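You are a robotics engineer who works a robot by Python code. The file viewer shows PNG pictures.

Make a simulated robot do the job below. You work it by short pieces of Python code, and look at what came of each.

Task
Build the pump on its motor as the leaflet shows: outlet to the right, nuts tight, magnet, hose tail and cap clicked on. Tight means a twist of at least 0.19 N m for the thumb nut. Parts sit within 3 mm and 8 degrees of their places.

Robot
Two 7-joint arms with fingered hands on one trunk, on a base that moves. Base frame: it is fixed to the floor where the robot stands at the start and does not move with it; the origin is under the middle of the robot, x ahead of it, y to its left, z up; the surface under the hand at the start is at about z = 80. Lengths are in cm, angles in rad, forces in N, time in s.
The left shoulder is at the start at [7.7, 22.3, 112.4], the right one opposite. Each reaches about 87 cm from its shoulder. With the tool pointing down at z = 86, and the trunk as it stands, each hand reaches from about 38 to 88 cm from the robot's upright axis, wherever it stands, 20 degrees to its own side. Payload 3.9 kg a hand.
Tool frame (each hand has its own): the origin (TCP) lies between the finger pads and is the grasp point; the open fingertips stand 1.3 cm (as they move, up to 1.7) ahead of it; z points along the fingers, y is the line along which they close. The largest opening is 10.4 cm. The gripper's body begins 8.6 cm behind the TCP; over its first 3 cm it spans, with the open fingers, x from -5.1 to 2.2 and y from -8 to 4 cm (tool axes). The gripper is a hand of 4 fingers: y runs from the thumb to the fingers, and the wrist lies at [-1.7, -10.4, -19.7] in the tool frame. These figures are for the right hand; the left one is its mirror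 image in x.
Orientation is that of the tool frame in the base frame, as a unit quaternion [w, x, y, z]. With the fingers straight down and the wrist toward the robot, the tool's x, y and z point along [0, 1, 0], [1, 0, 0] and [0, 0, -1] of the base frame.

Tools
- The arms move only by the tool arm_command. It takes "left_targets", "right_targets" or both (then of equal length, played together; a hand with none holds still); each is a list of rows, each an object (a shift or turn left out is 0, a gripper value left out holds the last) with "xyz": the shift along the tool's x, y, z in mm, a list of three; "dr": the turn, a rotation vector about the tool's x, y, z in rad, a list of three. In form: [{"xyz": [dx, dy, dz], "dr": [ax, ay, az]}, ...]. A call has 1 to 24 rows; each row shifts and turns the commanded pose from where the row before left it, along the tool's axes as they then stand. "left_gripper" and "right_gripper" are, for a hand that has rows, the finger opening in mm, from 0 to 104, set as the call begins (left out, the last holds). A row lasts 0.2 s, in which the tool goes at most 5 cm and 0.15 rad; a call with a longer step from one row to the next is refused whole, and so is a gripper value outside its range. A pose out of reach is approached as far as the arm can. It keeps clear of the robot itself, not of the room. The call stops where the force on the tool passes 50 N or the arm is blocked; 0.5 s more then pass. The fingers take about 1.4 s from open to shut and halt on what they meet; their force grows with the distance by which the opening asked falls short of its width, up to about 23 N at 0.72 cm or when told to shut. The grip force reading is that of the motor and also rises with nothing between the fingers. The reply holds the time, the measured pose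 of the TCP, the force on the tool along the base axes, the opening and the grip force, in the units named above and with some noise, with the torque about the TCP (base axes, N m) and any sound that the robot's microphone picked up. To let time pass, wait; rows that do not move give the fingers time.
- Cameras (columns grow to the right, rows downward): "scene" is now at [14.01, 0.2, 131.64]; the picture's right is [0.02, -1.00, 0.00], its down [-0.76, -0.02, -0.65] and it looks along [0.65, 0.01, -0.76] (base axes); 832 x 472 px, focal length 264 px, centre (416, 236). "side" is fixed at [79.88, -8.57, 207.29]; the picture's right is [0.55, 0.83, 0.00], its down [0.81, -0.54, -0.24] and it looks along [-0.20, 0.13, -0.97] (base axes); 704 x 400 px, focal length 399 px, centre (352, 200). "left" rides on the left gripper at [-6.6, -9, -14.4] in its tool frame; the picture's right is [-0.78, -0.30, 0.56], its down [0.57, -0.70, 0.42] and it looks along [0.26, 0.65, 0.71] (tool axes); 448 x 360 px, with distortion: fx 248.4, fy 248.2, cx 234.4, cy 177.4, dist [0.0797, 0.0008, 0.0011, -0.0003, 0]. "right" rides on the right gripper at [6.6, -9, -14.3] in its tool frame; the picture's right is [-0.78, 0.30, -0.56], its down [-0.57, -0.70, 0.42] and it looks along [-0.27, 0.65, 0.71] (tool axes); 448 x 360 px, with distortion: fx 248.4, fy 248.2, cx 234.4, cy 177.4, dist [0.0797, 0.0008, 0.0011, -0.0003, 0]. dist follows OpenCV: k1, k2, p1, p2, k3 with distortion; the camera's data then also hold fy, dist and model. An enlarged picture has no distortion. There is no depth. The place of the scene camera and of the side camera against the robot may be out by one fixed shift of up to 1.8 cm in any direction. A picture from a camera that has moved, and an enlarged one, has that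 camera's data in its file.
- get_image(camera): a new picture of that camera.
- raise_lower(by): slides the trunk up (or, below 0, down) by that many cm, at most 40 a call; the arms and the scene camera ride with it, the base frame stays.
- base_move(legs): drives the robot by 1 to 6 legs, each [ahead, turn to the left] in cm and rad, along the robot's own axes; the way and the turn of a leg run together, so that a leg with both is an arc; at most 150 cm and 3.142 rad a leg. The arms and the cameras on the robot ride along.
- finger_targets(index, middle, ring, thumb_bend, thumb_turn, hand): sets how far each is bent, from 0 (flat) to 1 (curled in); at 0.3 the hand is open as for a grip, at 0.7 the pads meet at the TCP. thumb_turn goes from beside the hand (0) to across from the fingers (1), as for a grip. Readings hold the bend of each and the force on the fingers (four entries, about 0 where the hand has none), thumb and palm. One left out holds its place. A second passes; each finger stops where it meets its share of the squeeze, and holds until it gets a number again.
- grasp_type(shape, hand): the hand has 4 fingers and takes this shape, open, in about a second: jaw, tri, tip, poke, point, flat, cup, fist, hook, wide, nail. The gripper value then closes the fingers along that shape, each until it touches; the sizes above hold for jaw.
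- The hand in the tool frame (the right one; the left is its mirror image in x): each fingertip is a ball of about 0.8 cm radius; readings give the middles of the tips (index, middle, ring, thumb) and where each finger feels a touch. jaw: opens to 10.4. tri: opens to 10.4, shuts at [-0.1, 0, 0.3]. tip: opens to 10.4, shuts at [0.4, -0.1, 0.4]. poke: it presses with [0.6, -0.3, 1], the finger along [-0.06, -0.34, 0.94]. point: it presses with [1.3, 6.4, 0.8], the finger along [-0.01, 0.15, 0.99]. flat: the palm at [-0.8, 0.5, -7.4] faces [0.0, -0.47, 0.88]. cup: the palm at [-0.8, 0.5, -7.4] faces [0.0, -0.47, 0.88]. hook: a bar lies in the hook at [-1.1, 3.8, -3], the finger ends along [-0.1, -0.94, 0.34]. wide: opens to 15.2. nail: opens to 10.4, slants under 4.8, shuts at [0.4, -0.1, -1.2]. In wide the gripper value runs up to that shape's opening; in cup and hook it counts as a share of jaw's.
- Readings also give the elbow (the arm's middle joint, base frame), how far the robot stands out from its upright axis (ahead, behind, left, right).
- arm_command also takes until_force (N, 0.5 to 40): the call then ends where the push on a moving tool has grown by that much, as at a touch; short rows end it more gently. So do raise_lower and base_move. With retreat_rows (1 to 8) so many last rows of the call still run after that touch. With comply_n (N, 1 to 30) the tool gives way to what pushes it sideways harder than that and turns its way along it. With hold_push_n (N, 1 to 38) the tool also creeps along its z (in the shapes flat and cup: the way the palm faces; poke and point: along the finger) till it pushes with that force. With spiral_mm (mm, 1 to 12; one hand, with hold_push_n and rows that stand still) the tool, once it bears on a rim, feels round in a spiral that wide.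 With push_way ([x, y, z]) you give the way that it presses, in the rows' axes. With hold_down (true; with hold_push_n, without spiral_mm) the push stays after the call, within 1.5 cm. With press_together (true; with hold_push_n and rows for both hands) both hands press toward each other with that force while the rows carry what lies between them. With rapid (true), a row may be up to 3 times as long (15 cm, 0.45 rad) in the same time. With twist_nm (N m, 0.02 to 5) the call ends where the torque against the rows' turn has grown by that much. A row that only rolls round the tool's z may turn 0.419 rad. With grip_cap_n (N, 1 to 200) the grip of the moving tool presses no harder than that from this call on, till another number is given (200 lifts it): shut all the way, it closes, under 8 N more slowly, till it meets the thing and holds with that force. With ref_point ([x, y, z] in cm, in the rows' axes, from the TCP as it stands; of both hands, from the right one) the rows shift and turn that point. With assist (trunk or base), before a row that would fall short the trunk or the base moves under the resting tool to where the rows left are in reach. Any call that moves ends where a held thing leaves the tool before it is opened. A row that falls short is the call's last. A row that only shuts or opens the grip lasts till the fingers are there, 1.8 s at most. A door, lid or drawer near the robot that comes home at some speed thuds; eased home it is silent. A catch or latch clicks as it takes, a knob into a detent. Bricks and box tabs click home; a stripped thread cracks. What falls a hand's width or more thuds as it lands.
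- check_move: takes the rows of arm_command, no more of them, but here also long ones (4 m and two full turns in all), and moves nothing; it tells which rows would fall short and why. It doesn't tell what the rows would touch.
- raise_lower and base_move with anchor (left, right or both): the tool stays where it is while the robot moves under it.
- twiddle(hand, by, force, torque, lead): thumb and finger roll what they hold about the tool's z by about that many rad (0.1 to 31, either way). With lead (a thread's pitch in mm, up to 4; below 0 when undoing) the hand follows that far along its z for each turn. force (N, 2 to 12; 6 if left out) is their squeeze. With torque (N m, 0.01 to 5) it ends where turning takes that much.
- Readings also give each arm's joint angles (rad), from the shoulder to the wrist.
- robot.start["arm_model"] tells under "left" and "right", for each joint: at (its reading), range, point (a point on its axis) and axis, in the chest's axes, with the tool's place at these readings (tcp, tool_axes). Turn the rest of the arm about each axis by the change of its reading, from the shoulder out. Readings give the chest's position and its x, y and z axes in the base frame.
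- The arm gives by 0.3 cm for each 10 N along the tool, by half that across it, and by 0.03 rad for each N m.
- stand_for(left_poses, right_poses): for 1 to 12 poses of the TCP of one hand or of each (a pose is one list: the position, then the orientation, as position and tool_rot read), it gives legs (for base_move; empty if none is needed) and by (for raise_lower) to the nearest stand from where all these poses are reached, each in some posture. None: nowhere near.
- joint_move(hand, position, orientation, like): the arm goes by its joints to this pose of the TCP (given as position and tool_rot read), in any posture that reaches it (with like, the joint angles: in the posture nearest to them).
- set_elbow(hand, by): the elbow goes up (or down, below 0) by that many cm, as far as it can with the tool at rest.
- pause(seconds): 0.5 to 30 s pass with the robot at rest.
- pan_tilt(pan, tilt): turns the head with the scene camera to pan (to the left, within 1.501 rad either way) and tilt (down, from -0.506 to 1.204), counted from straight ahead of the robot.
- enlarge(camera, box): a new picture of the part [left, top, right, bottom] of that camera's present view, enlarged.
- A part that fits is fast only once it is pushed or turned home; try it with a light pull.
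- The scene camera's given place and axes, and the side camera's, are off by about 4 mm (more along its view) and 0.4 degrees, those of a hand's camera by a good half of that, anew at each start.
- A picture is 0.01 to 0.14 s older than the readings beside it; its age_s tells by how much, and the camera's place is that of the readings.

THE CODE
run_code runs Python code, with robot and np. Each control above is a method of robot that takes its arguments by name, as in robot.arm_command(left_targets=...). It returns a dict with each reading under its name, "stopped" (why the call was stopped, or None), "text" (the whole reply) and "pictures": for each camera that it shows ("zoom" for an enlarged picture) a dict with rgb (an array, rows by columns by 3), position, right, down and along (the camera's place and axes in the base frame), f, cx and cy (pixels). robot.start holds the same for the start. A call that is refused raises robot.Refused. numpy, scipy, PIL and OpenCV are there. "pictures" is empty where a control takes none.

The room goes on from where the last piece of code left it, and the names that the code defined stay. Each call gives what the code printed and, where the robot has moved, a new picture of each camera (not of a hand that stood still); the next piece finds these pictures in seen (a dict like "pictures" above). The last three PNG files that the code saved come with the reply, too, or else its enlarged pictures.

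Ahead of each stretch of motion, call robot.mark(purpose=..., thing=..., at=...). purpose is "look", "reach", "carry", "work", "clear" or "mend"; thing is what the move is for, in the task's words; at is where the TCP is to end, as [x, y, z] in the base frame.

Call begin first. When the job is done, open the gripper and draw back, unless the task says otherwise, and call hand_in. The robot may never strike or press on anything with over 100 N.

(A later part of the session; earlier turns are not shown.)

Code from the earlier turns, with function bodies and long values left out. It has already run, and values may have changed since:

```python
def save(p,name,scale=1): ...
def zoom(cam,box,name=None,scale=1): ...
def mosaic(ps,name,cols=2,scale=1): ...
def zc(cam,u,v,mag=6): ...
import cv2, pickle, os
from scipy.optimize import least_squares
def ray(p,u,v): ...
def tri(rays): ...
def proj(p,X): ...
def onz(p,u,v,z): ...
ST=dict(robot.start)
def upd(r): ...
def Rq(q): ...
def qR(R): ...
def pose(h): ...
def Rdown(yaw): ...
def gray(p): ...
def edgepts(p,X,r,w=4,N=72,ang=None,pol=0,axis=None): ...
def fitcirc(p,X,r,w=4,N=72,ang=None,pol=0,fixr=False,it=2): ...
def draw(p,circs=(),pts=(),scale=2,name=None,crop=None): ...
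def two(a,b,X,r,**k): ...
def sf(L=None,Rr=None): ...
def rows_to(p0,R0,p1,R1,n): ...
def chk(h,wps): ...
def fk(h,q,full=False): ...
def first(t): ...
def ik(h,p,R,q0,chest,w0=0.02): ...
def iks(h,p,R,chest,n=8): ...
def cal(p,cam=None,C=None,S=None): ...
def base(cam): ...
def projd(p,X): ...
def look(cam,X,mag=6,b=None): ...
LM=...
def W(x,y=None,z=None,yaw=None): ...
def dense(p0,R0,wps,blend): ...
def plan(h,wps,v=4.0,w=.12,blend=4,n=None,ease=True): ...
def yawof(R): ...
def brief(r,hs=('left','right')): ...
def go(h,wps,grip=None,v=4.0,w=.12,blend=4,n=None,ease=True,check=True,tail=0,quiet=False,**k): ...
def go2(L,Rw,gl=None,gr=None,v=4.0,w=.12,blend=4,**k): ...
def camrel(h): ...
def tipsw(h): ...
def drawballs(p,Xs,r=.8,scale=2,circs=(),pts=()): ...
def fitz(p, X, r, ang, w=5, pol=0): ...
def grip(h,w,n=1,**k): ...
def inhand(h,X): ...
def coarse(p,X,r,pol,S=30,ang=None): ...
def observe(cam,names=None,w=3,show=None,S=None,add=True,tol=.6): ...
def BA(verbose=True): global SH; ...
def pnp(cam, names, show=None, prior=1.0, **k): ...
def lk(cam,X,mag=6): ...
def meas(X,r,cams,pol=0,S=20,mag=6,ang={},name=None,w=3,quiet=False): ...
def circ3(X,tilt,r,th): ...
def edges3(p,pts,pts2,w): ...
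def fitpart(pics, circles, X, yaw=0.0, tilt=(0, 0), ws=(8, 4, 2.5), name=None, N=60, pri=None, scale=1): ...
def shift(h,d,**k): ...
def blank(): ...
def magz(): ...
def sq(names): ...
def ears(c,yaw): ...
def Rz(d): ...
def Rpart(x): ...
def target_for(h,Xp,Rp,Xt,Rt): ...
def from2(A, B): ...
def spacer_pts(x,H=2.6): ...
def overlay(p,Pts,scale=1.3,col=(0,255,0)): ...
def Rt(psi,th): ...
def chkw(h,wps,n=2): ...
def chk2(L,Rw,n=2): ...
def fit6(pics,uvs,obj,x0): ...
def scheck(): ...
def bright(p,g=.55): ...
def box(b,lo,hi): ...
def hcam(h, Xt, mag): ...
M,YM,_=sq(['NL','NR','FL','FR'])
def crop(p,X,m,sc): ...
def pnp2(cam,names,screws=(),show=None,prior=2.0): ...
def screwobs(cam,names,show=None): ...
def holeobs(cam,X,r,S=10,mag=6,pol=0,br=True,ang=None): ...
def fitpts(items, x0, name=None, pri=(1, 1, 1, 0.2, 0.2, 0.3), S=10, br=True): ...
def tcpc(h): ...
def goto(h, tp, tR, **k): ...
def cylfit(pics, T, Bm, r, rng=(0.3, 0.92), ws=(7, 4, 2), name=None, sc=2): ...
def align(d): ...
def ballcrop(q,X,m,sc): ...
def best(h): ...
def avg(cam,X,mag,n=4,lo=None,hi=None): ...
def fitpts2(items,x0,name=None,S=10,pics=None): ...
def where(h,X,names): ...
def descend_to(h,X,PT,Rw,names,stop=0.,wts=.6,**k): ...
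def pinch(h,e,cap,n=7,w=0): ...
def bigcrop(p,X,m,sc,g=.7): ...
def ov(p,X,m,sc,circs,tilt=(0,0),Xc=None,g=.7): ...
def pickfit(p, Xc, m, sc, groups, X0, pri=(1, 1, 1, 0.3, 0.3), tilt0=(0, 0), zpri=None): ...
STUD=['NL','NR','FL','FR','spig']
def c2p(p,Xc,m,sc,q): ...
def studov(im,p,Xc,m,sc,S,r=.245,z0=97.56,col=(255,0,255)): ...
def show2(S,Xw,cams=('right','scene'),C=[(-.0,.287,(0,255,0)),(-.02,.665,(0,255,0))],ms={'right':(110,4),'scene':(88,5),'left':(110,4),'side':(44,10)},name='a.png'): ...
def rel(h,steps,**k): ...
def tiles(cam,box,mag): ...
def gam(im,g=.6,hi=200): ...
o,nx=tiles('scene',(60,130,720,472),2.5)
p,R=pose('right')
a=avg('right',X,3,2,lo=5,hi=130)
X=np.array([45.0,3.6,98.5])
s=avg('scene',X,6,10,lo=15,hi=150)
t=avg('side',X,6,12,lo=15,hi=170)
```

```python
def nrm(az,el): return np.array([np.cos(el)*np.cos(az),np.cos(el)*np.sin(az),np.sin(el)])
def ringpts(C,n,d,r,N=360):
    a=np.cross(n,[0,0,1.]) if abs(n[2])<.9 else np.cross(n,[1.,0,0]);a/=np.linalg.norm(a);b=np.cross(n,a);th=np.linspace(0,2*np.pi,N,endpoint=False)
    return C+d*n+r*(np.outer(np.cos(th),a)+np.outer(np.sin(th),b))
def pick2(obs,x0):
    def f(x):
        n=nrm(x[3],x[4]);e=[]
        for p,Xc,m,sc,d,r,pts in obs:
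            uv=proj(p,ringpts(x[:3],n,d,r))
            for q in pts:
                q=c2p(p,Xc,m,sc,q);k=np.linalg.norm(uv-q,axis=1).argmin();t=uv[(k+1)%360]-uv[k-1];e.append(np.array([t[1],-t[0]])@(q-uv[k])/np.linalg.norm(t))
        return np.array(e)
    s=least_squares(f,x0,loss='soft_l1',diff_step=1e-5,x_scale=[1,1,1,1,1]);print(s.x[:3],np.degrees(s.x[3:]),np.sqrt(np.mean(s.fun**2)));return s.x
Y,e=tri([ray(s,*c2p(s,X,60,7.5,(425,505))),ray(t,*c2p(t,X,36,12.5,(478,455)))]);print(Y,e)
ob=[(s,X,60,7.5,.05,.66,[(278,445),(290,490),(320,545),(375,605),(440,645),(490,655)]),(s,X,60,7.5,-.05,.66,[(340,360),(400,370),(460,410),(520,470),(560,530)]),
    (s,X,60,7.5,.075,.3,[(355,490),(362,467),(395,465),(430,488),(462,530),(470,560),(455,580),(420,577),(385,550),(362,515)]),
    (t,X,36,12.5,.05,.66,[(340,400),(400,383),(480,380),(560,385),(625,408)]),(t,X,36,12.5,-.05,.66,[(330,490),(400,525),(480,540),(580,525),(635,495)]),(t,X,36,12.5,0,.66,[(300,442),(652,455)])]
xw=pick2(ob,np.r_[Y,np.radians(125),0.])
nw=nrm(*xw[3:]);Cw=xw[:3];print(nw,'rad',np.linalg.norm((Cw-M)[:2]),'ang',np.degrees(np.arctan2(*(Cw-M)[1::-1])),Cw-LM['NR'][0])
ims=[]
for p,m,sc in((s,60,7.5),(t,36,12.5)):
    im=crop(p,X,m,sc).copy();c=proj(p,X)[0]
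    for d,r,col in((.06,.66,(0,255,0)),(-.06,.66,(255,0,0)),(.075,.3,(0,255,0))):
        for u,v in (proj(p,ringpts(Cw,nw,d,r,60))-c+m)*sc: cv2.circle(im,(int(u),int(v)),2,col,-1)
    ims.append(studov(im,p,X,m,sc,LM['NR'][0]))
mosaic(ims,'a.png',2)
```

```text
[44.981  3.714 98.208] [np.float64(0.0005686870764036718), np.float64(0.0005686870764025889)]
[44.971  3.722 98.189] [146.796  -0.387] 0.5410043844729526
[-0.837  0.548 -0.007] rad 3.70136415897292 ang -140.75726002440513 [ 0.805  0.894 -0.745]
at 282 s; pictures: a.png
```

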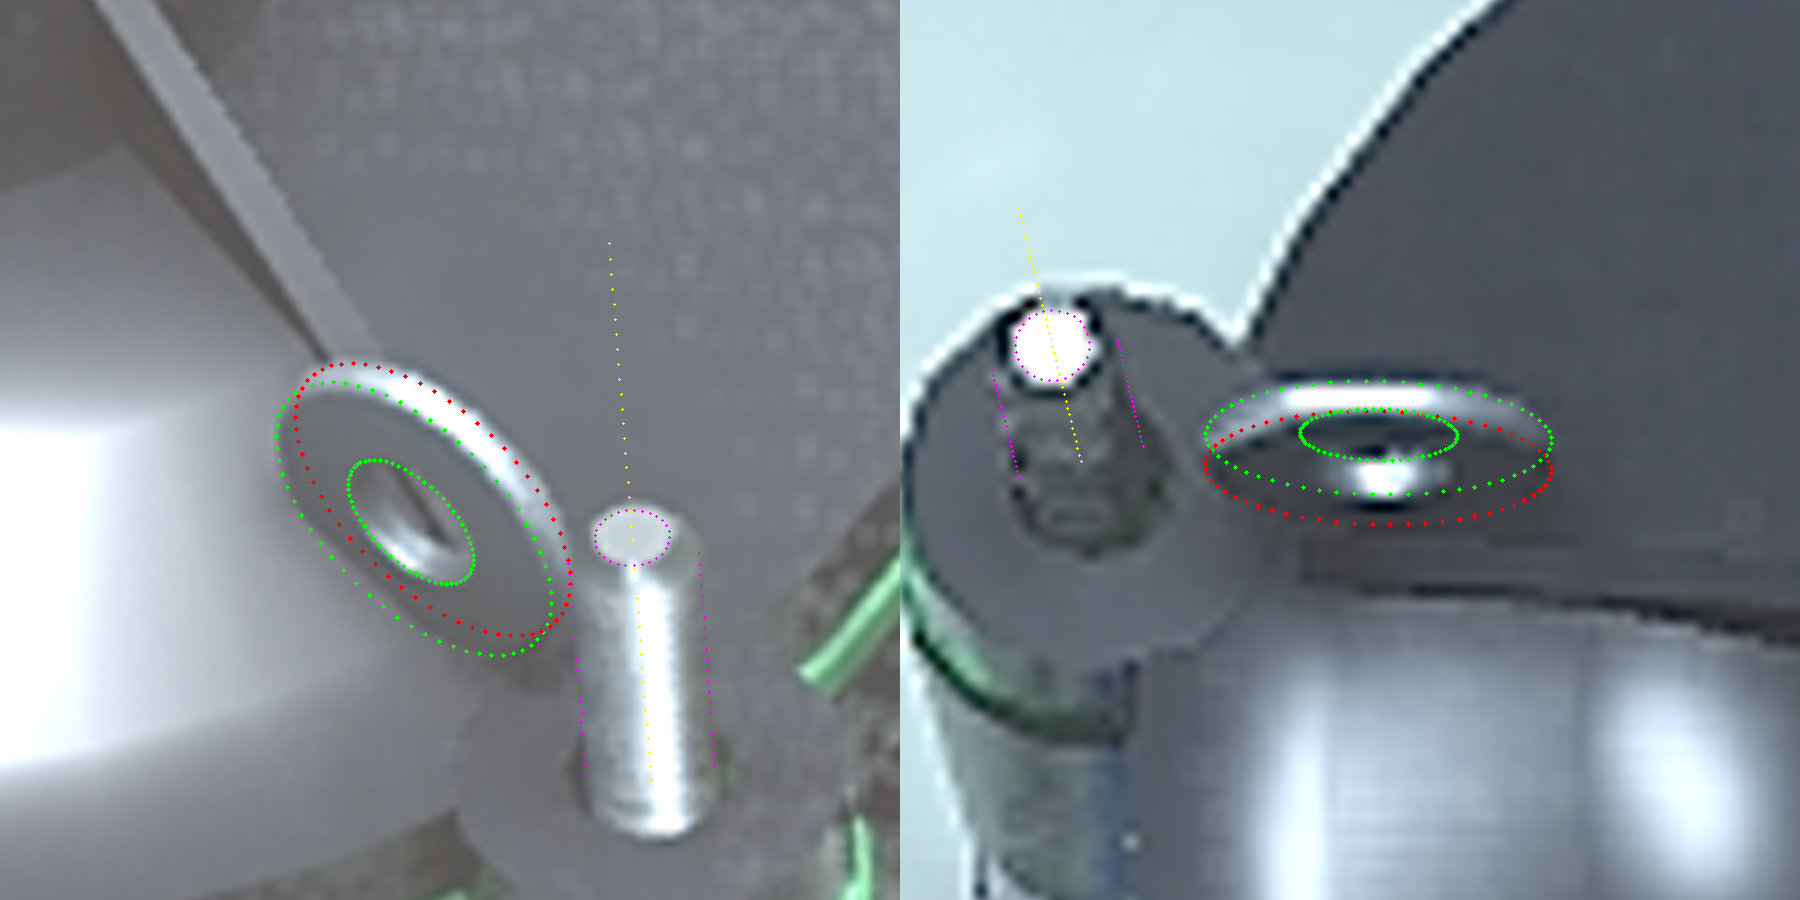

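```python
R2=Rdown(119);PF=np.array([.365,-.1,.345]);Xg=Cw+[0,0,.43]
tp=Xg-R2@PF
# reach check for the later lay-down at the rail
Rl=Rdown(148.4)
print(chkw('right',[W(tp+[0,0,2],R2),W(tp,R2),W(tp+[0,0,4],R2),W(43,-14,101,130),W(41.3,-21,90,Rl),W(41.3,-21.5,84,Rl)]))
robot.mark(purpose='mend',thing='steel washer',at=tp.tolist())
r=go('right',[W(tp+[0,-1,4],R2),W(tp+[0,0,1.6],R2)],grip=12,v=2.5,blend=2,tail=1)
a_,b_=where('right',Xg,STUD)
pc,Rc=tcpc('right');T=np.array(ST['right_fingertips'])
a=avg('right',Cw+[0,0,1],4,2,lo=5,hi=130);s=avg('scene',Cw+[0,0,1],6,3,lo=10,hi=170)
B=[pc+Rc@T[0],pc+Rc@T[3]]
mosaic([drawballs(a,B,pts=[],scale=2),drawballs(s,B,scale=1.3)],'a.png',2)
```

```text
every row is in reach
t 283.8 stopped None ["right joints allow a turn about the tool's z of: [3.84, -2.443]"] chest [-0.03, 0.09, 112.56]
right [ 45.4    3.81 100.65] yaw 118.82 z-ax [-0.003  0.003] F [-0.4, 0.0, 0.0] M [0.02, 0.02, -0.01] w 0.96 gf 0.1 [0.1, 0.0, 0.0, 0.0, 0.1, 0.1]
   tips [[0.76, 1.31, 0.41], [-1.13, -0.43, -4.51], [-2.99, -0.77, -5.46], [0.08, -1.5, 0.29]] bend [0.66, 0.93, 0.95, 0.67, 1.0] q [1.05, 0.54, -0.58, 1.87, 1.75, -1.69, -0.64] []
pnp ['NR', 'FR'] d [-0.078  0.006 -0.027] [ 0.  -0.2 -0.4] res sig 0.22
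in tool: cam [ 0.107 -0.006  1.994] read [0.417 0.12  2.032]
at 284 s; pictures: scene, right, side
```

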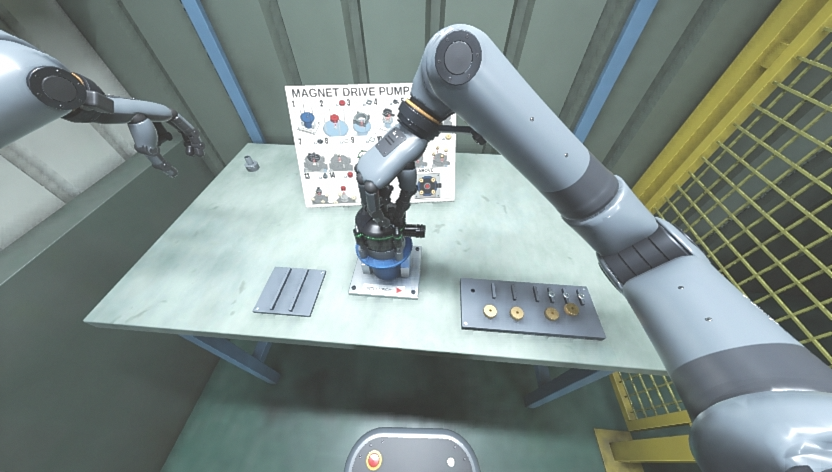

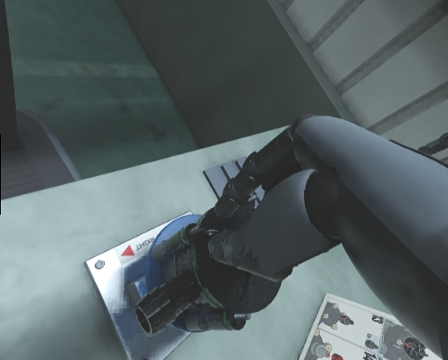

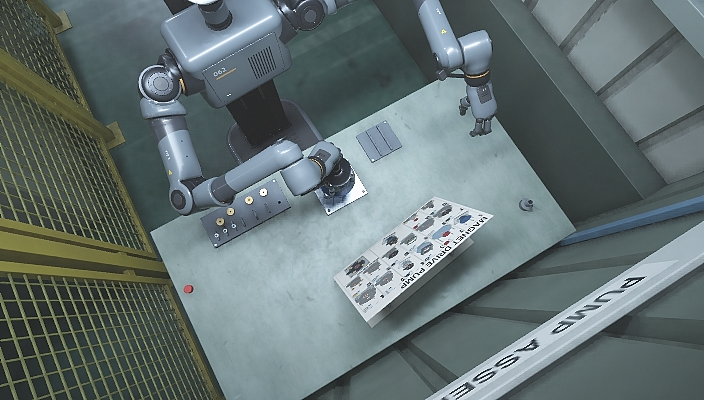

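```python
def cropballs(p,X,m,sc,Bs,extra=()):
    im=crop(p,X,m,sc).copy();c=proj(p,X)[0]
    for Xb in Bs:
        d=Xb-p['position'];d/=np.linalg.norm(d)
        for u,v in (proj(p,ringpts(Xb,d,0,.8,50))-c+m)*sc: cv2.circle(im,(int(u),int(v)),1,(0,255,255),-1)
    for Pn in extra:
        for u,v in (proj(p,Pn)-c+m)*sc: cv2.circle(im,(int(u),int(v)),1,(0,255,0),-1)
    return im
E=[ringpts(Cw,nw,0,.66,50)]
mosaic([cropballs(a,Cw+[0,0,1],150,3,B,E),cropballs(s,Cw+[0,0,1],112,4,B,E)],'a.png',2)
```

```text
at 284 s; pictures: a.png
```

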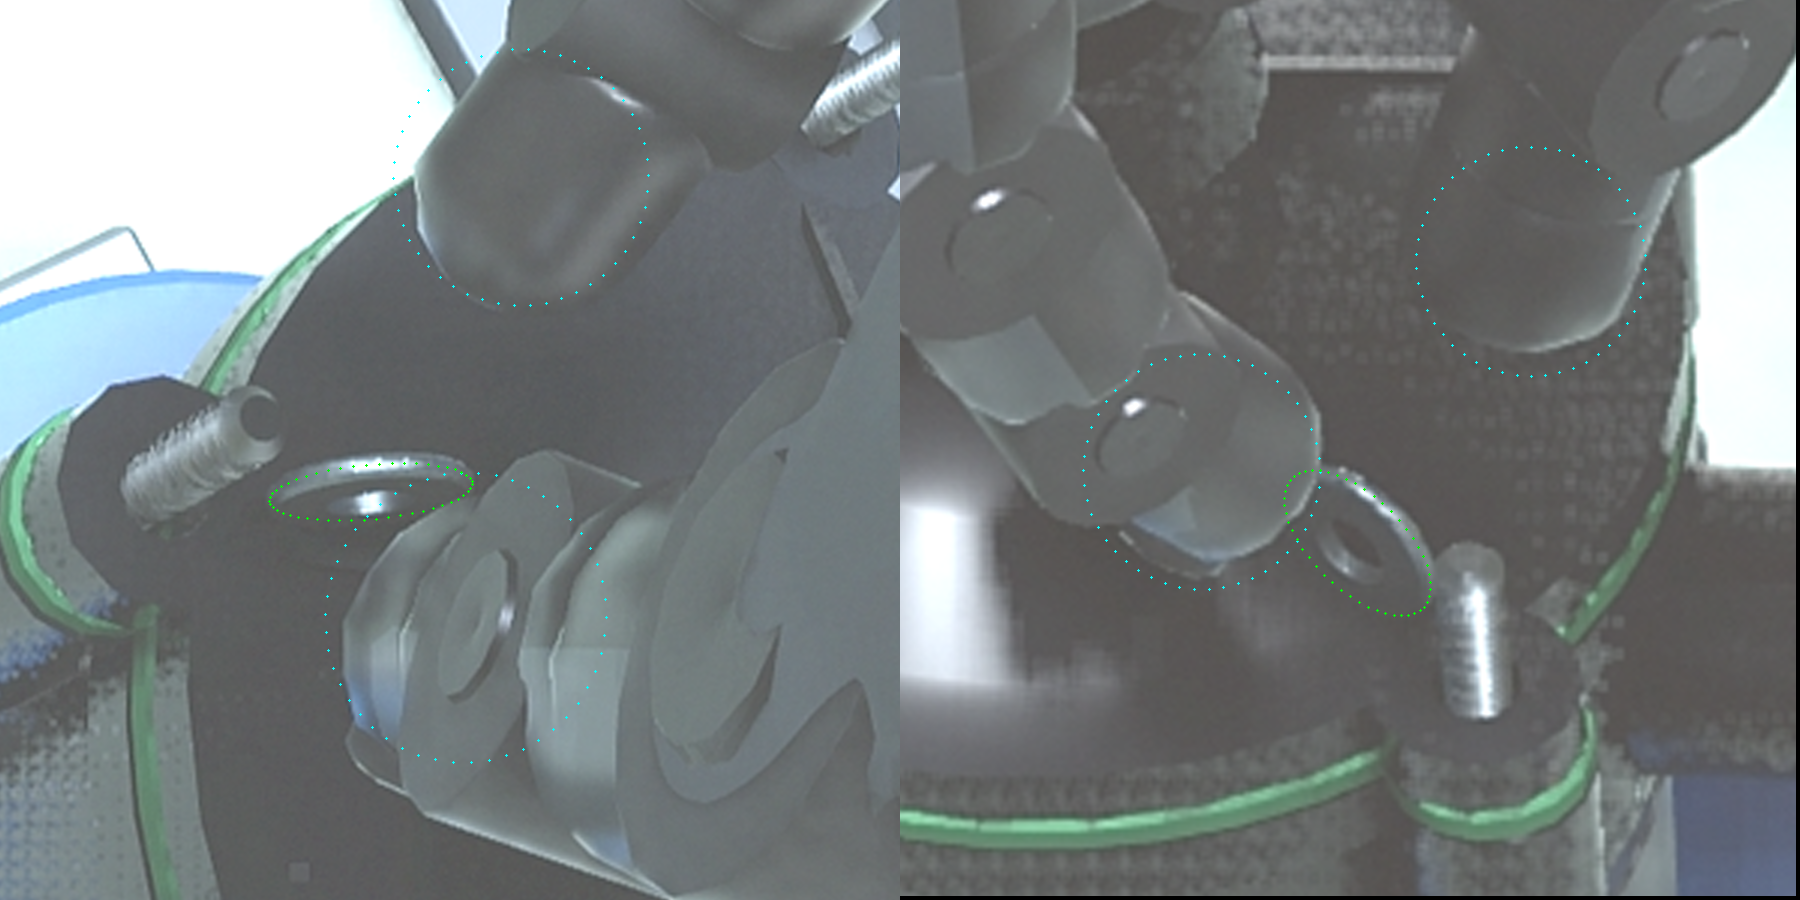

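```python
r=descend_to('right',Xg,PF,R2,STUD,wts=.7,v=.5,until_force=2.5);brief(r,['right'])
a_,b_=where('right',Xg,STUD)
pc,Rc=tcpc('right');T=np.array(ST['right_fingertips'])
a=avg('right',Xg,5,2,lo=5,hi=130);s=avg('scene',Xg,6,3,lo=10,hi=170)
B=[pc+Rc@T[0],pc+Rc@T[3]]
mosaic([cropballs(a,Xg,150,3,B,E),cropballs(s,Xg,112,4,B,E)],'a.png',2)
```

```text
pnp ['NR', 'FR'] d [-0.078  0.006 -0.026] [ 0.  -0.2 -0.4] res sig 0.21
in tool: cam [ 0.108 -0.006  1.994] read [0.417 0.12  2.032]
t 285.3 stopped None ["right joints allow a turn about the tool's z of: [3.84, -2.443]"] chest [-0.04, 0.1, 112.56]
right [45.4   3.96 98.97] yaw 118.82 z-ax [-0.001  0.004] F [-0.1, 0.5, -0.6] M [0.01, 0.04, 0.02] w 0.96 gf 0.1 [0.0, 0.0, 0.0, 0.1, 0.0, 0.0]
   tips [[0.76, 1.31, 0.41], [-1.13, -0.43, -4.51], [-2.99, -0.77, -5.46], [0.08, -1.5, 0.29]] bend [0.66, 0.93, 0.95, 0.67, 1.0] q [1.02, 0.54, -0.6, 1.88, 1.72, -1.67, -0.66] []
pnp ['NR', 'FR'] d [ 0.044 -0.067 -0.013] [ 0.1 -0.  -0.7] res sig 0.27
in tool: cam [ 0.135 -0.077  0.273] read [ 0.491 -0.003  0.35 ]
at 285 s; pictures: scene, right, side, a.png
```

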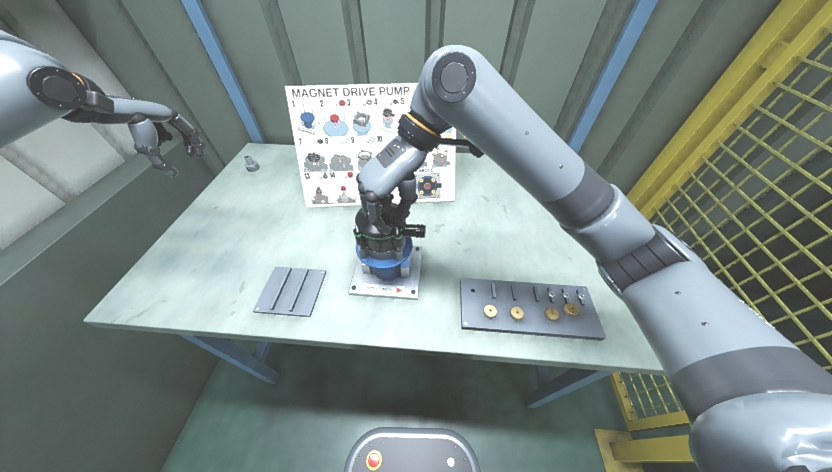

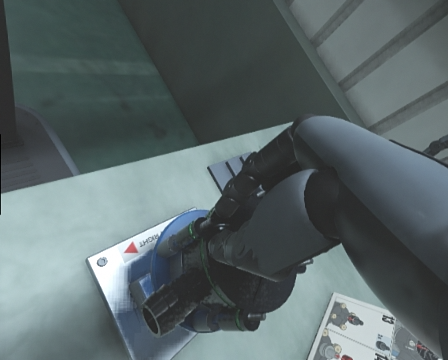

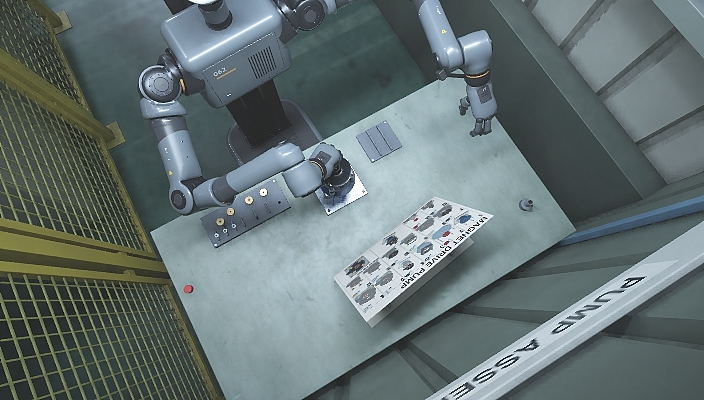

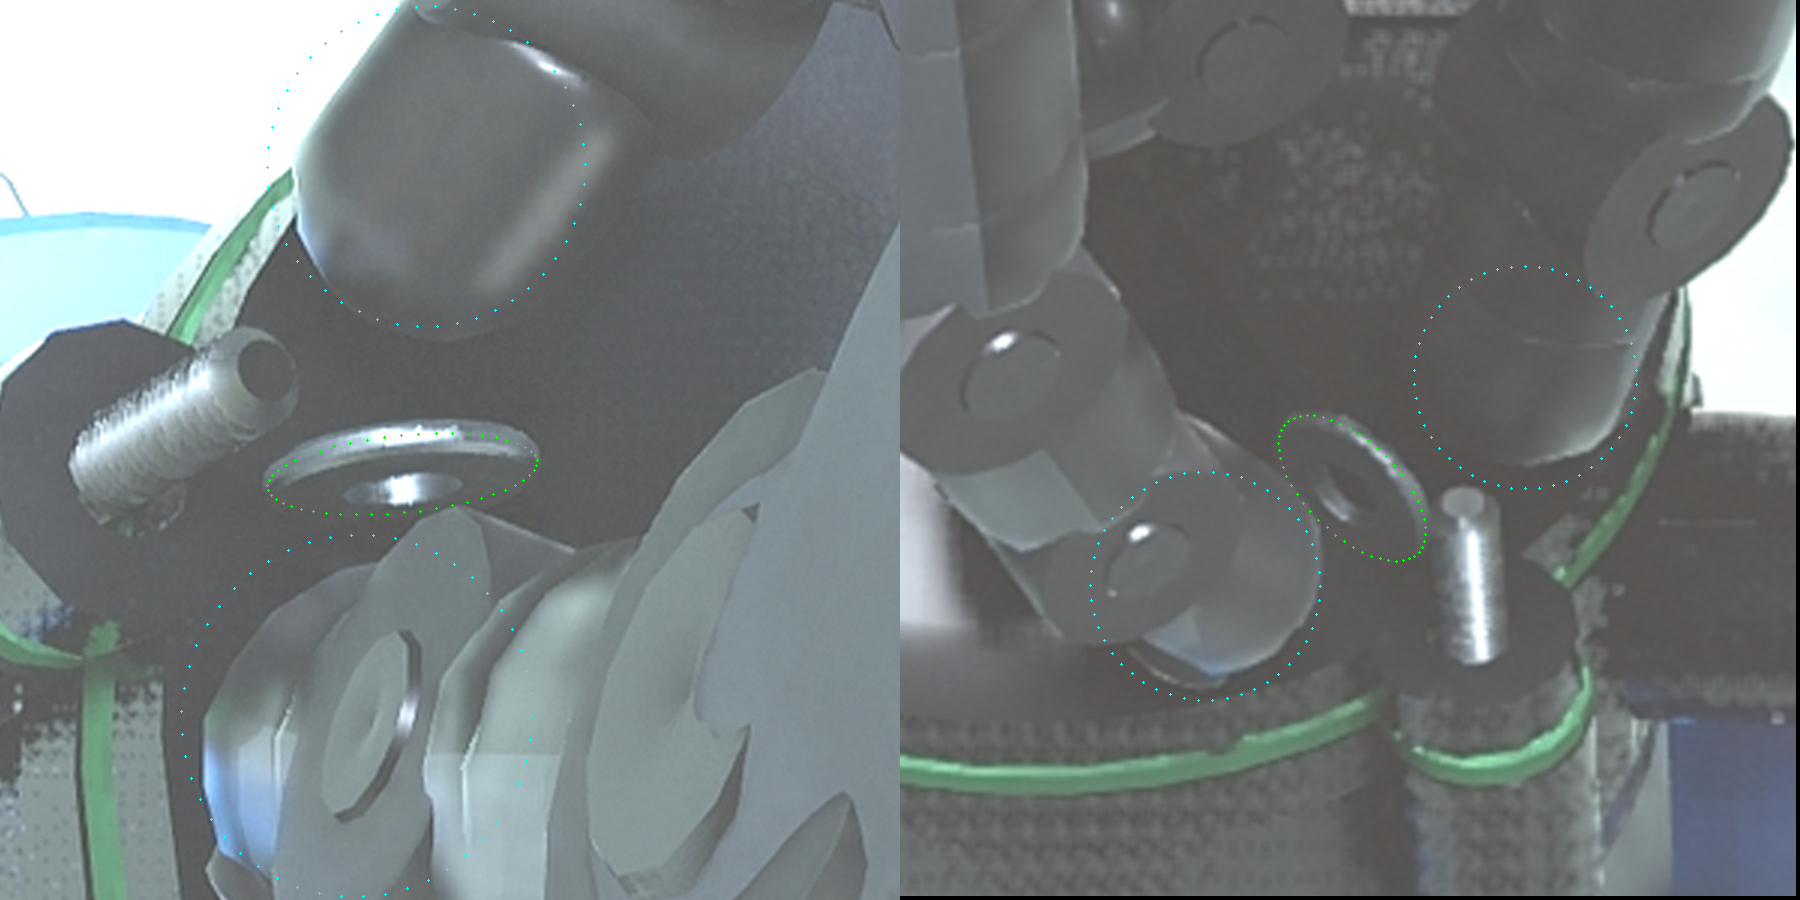

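```python
r=pinch('right',[-.12,.02,.05],4.5,n=8)
a_,b_=where('right',Xg,STUD)
pc,Rc=tcpc('right');T=np.array(ST['right_fingertips'])
a=avg('right',Xg,5,1,lo=5,hi=130);s=avg('scene',Xg,6,2,lo=10,hi=170)
B=[pc+Rc@T[0],pc+Rc@T[3]]
mosaic([cropballs(a,Xg,150,3,B,E),cropballs(s,Xg,112,4,B,E)],'a.png',2)
```

```text
t 287.2 stopped None ["right joints allow a turn about the tool's z of: [3.84, -2.443]"] chest [-0.24, -0.05, 112.6]
right [45.14  3.75 99.16] yaw 118.71 z-ax [-0.004  0.001] F [-4.0, -3.6, 3.1] M [0.07, -0.1, -0.09] w 0.0 gf 4.7 [7.7, 0.0, 0.0, 0.0, 0.0, 0.0]
   tips [[0.72, 0.2, 0.3], [-1.1, 0.08, -5.21], [-3.0, -0.5, -6.19], [-0.44, 0.14, 0.14]] bend [0.71, 0.97, 1.0, 0.7, 1.0] q [1.03, 0.54, -0.6, 1.88, 1.72, -1.67, -0.66] [('right_mean force', [-4.74, -3.3, 3.74]), ('right_touch', [[0.74, -0.19, 0.32], None, None, None])]
pnp ['FR'] d [-0.007 -0.001  0.001] [ 0. -0.  0.] res sig 0.0
in tool: cam [-0.05  -0.095  0.394] read [0.16  0.055 0.542]
at 289 s; pictures: scene, right, side, a.png
```

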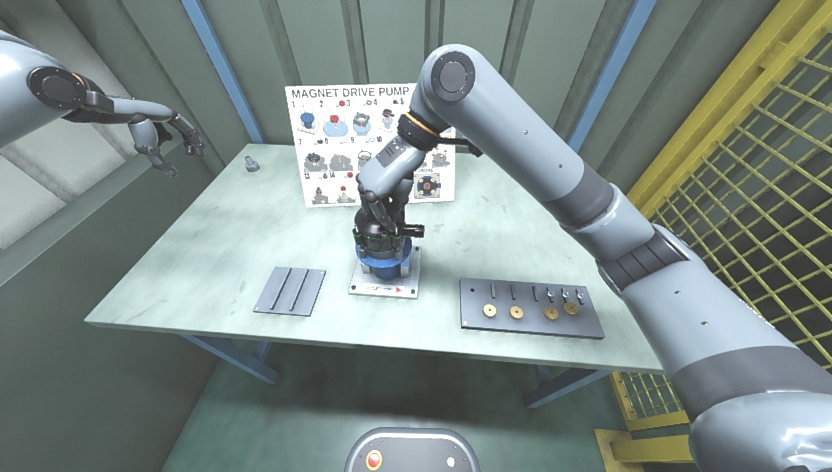

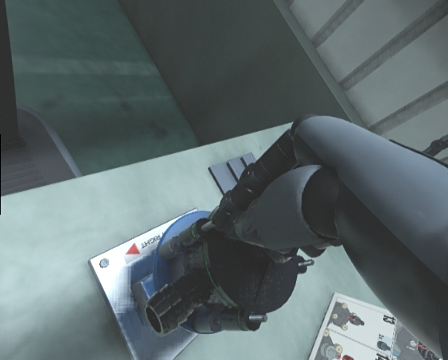

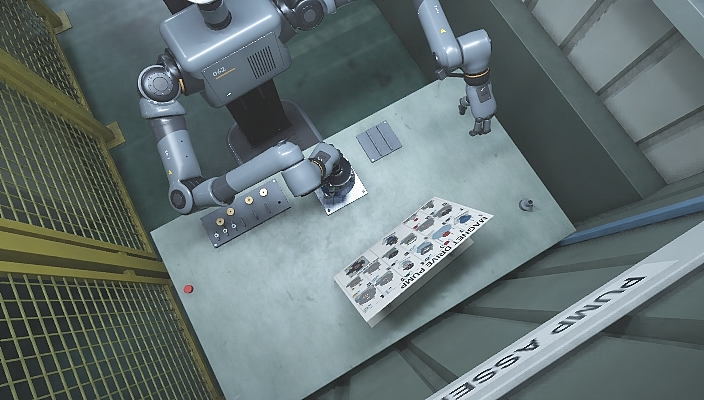

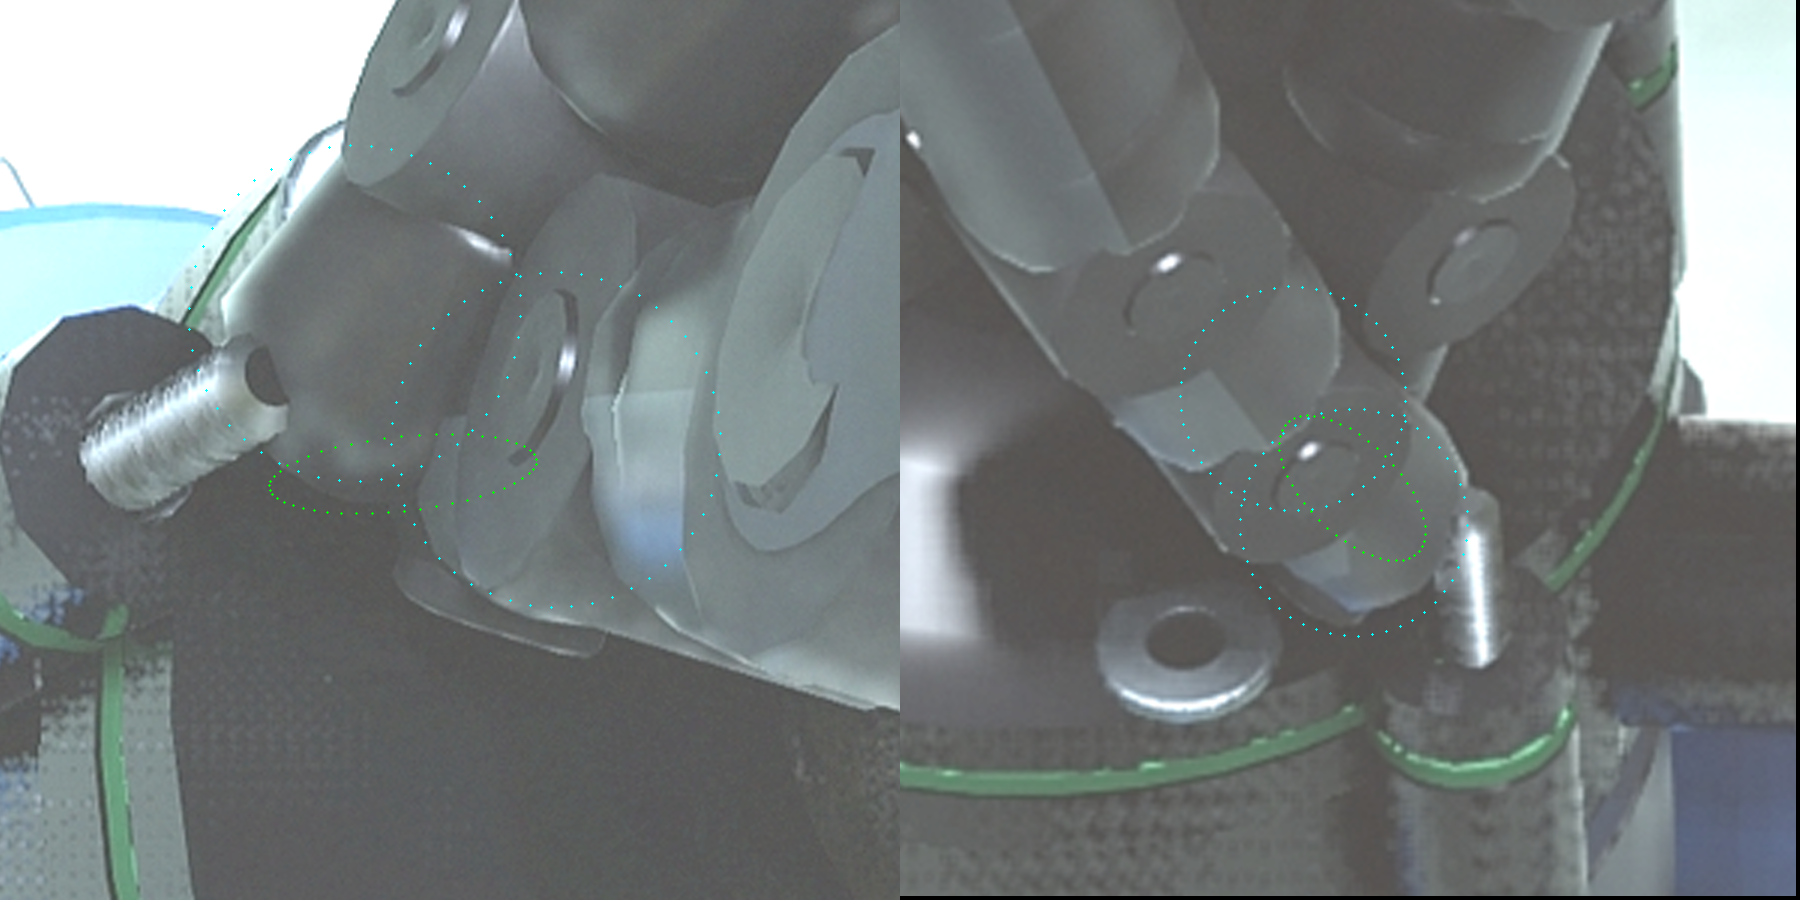

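```python
robot.mark(purpose='mend',thing='steel washer',at=[45.1,3.7,103])
r=rel('right',[[-.1,-.1,.6],[0,0,1.0],[0,0,1.2],[0,0,.8],[0,0,.4]],grip=24)
X=np.array([44.0,4.9,97.7])
s=avg('scene',X,6,8,lo=15,hi=170);t=avg('side',X,6,6,lo=15,hi=170);a=avg('right',X,6,3,lo=5,hi=130)
mosaic([crop(s,X,90,5),crop(a,X,150,3)],'a.png',2)
```

```text
t 290.3 stopped None ["right joints allow a turn about the tool's z of: [3.84, -2.443]"] chest [-0.14, 0.09, 112.52]
right [ 45.36   4.08 102.74] yaw 118.82 z-ax [-0.001  0.004] F [-0.2, 0.6, 0.7] M [-0.03, 0.0, 0.0] w 2.3 gf 0.0 [0.0, 0.1, 0.0, 0.0, 0.1, 0.0]
   tips [[0.78, 1.86, 0.33], [-1.14, -0.44, -4.59], [-2.99, -0.62, -5.47], [-0.07, -1.99, 0.26]] bend [0.61, 0.93, 0.95, 0.61, 1.0] q [1.09, 0.53, -0.56, 1.86, 1.77, -1.71, -0.62] []
at 290 s; pictures: scene, right, side, a.png
```

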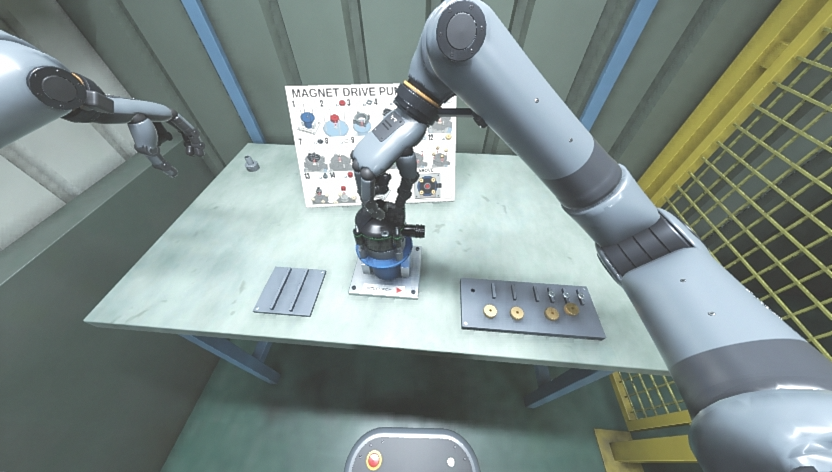

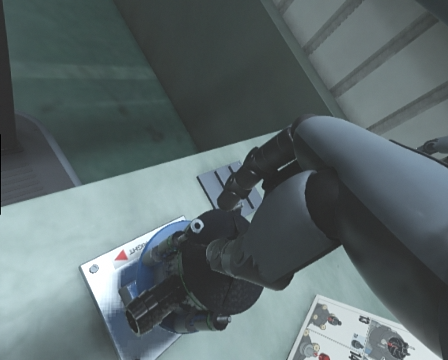

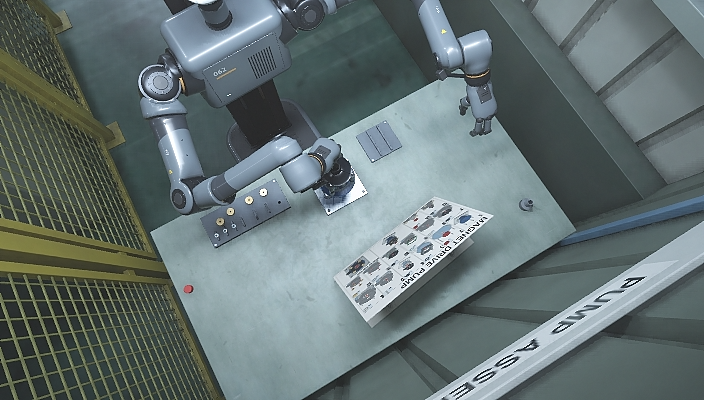

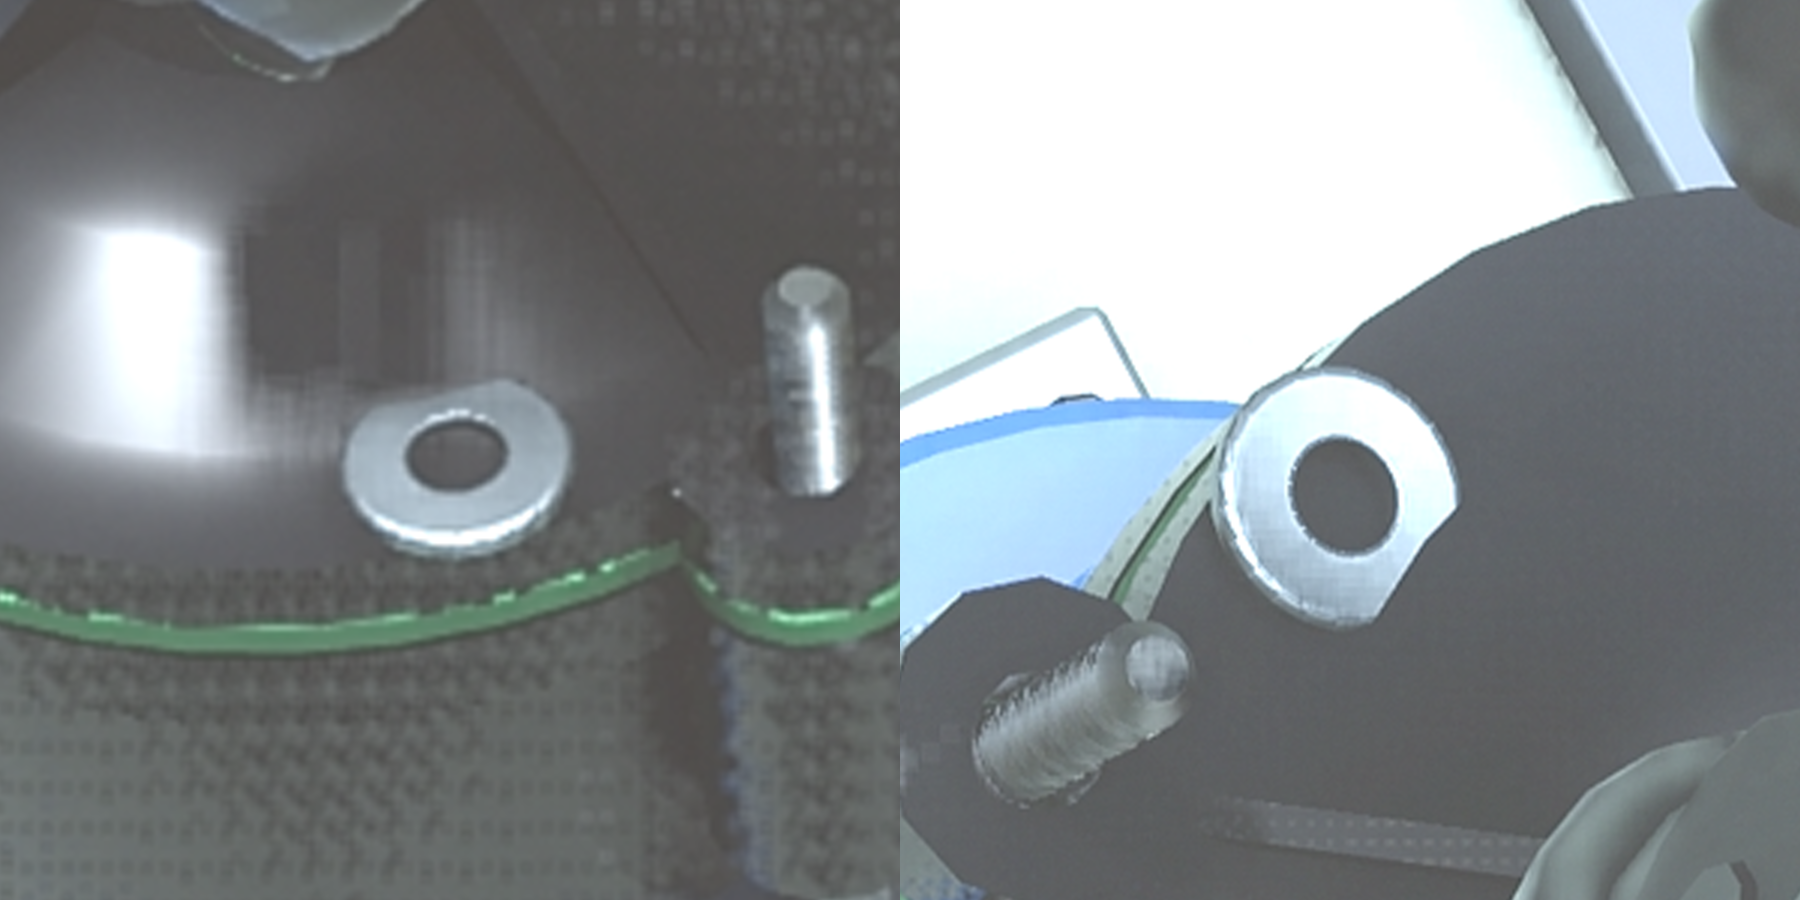

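```python
pnp2('scene',STUD);pnp2('right',STUD);pnp2('side',STUD)
Xf=meas(np.array([43.95,4.87,97.7]),.29,['scene','right'],pol=1,S=12,name='b.png')
print(Xf,'rad',np.linalg.norm((Xf-M)[:2]),'ang',np.degrees(np.arctan2(*(Xf-M)[1::-1]))%360,Xf-LM['NR'][0])
r=upd(robot.grasp_type(shape='nail',hand='right'));brief(r,['right'])
r=grip('right',23,n=1)
pnp2('right',STUD);pc,Rc=tcpc('right');T=np.array(ST['right_fingertips']);B=[pc+Rc@T[0],pc+Rc@T[3]];Xm=(B[0]+B[1])/2
a=avg('right',Xm,3.5,2,lo=5,hi=130);s=avg('scene',Xm,6,4,lo=10,hi=170)
mosaic([cropballs(a,Xm,150,3,B),cropballs(s,Xm,150,3,B)],'a.png',2)
```

```text
pnp ['NL'] d [-0.007  0.001 -0.002] [-0. -0. -0.] res sig 0.01
pnp ['NR'] d [-0.028 -0.223  0.029] [ 0.3 -0.   0.1] res sig 0.06
pnp ['FL', 'FR'] d [-0.001 -0.    -0.   ] [-0.  -0.   0.1] res sig 0.09
   scene [43.952  4.863 97.7  ] r 0.285 rms 0.18 n 72
   right [43.973  4.863 97.7  ] r 0.302 rms 0.16 n 72
  -> [43.972  4.87  97.682] gap [0.004 0.004]
[43.972  4.87  97.682] rad 4.045872565286635 ang 197.15006473037423 [-0.195  2.043 -1.253]
t 291.2 stopped None [] chest [-0.12, 0.1, 112.52]
right [ 45.38   4.08 102.7 ] yaw 118.82 z-ax [-0.001  0.004] F [-0.2, 0.1, -0.6] M [0.02, -0.02, -0.02] w 9.9 gf 0.1 [0.1, 0.0, 0.0, 0.0, 0.1, 0.0]
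   tips [[1.14, 5.7, 0.22], [-1.14, -0.44, -4.59], [-2.99, -0.62, -5.47], [-0.09, -5.87, 0.16]] bend [0.32, 0.93, 0.95, 0.34, 0.98] q [1.09, 0.53, -0.56, 1.86, 1.77, -1.71, -0.62] []
t 293.3 stopped None ["right joints allow a turn about the tool's z of: [3.84, -2.443]"] chest [-0.12, 0.1, 112.52]
right [ 45.38   4.09 102.7 ] yaw 118.82 z-ax [-0.001  0.004] F [-0.4, -0.4, -0.3] M [0.0, 0.01, 0.01] w 2.29 gf 0.1 [0.0, 0.1, 0.0, 0.1, 0.0, 0.0]
   tips [[0.82, 1.52, -1.14], [-1.07, -0.38, -4.71], [-3.01, -0.71, -5.48], [0.01, -2.05, -1.24]] bend [0.73, 0.93, 0.95, 0.5, 1.0] q [1.09, 0.53, -0.56, 1.86, 1.77, -1.71, -0.62] [('right_mean force', [-0.06, 0.0, -0.04])]
pnp ['NR'] d [-0.028 -0.227  0.029] [ 0.3 -0.   0.1] res sig 0.06
at 293 s; pictures: scene, side, b.png, a.png
```

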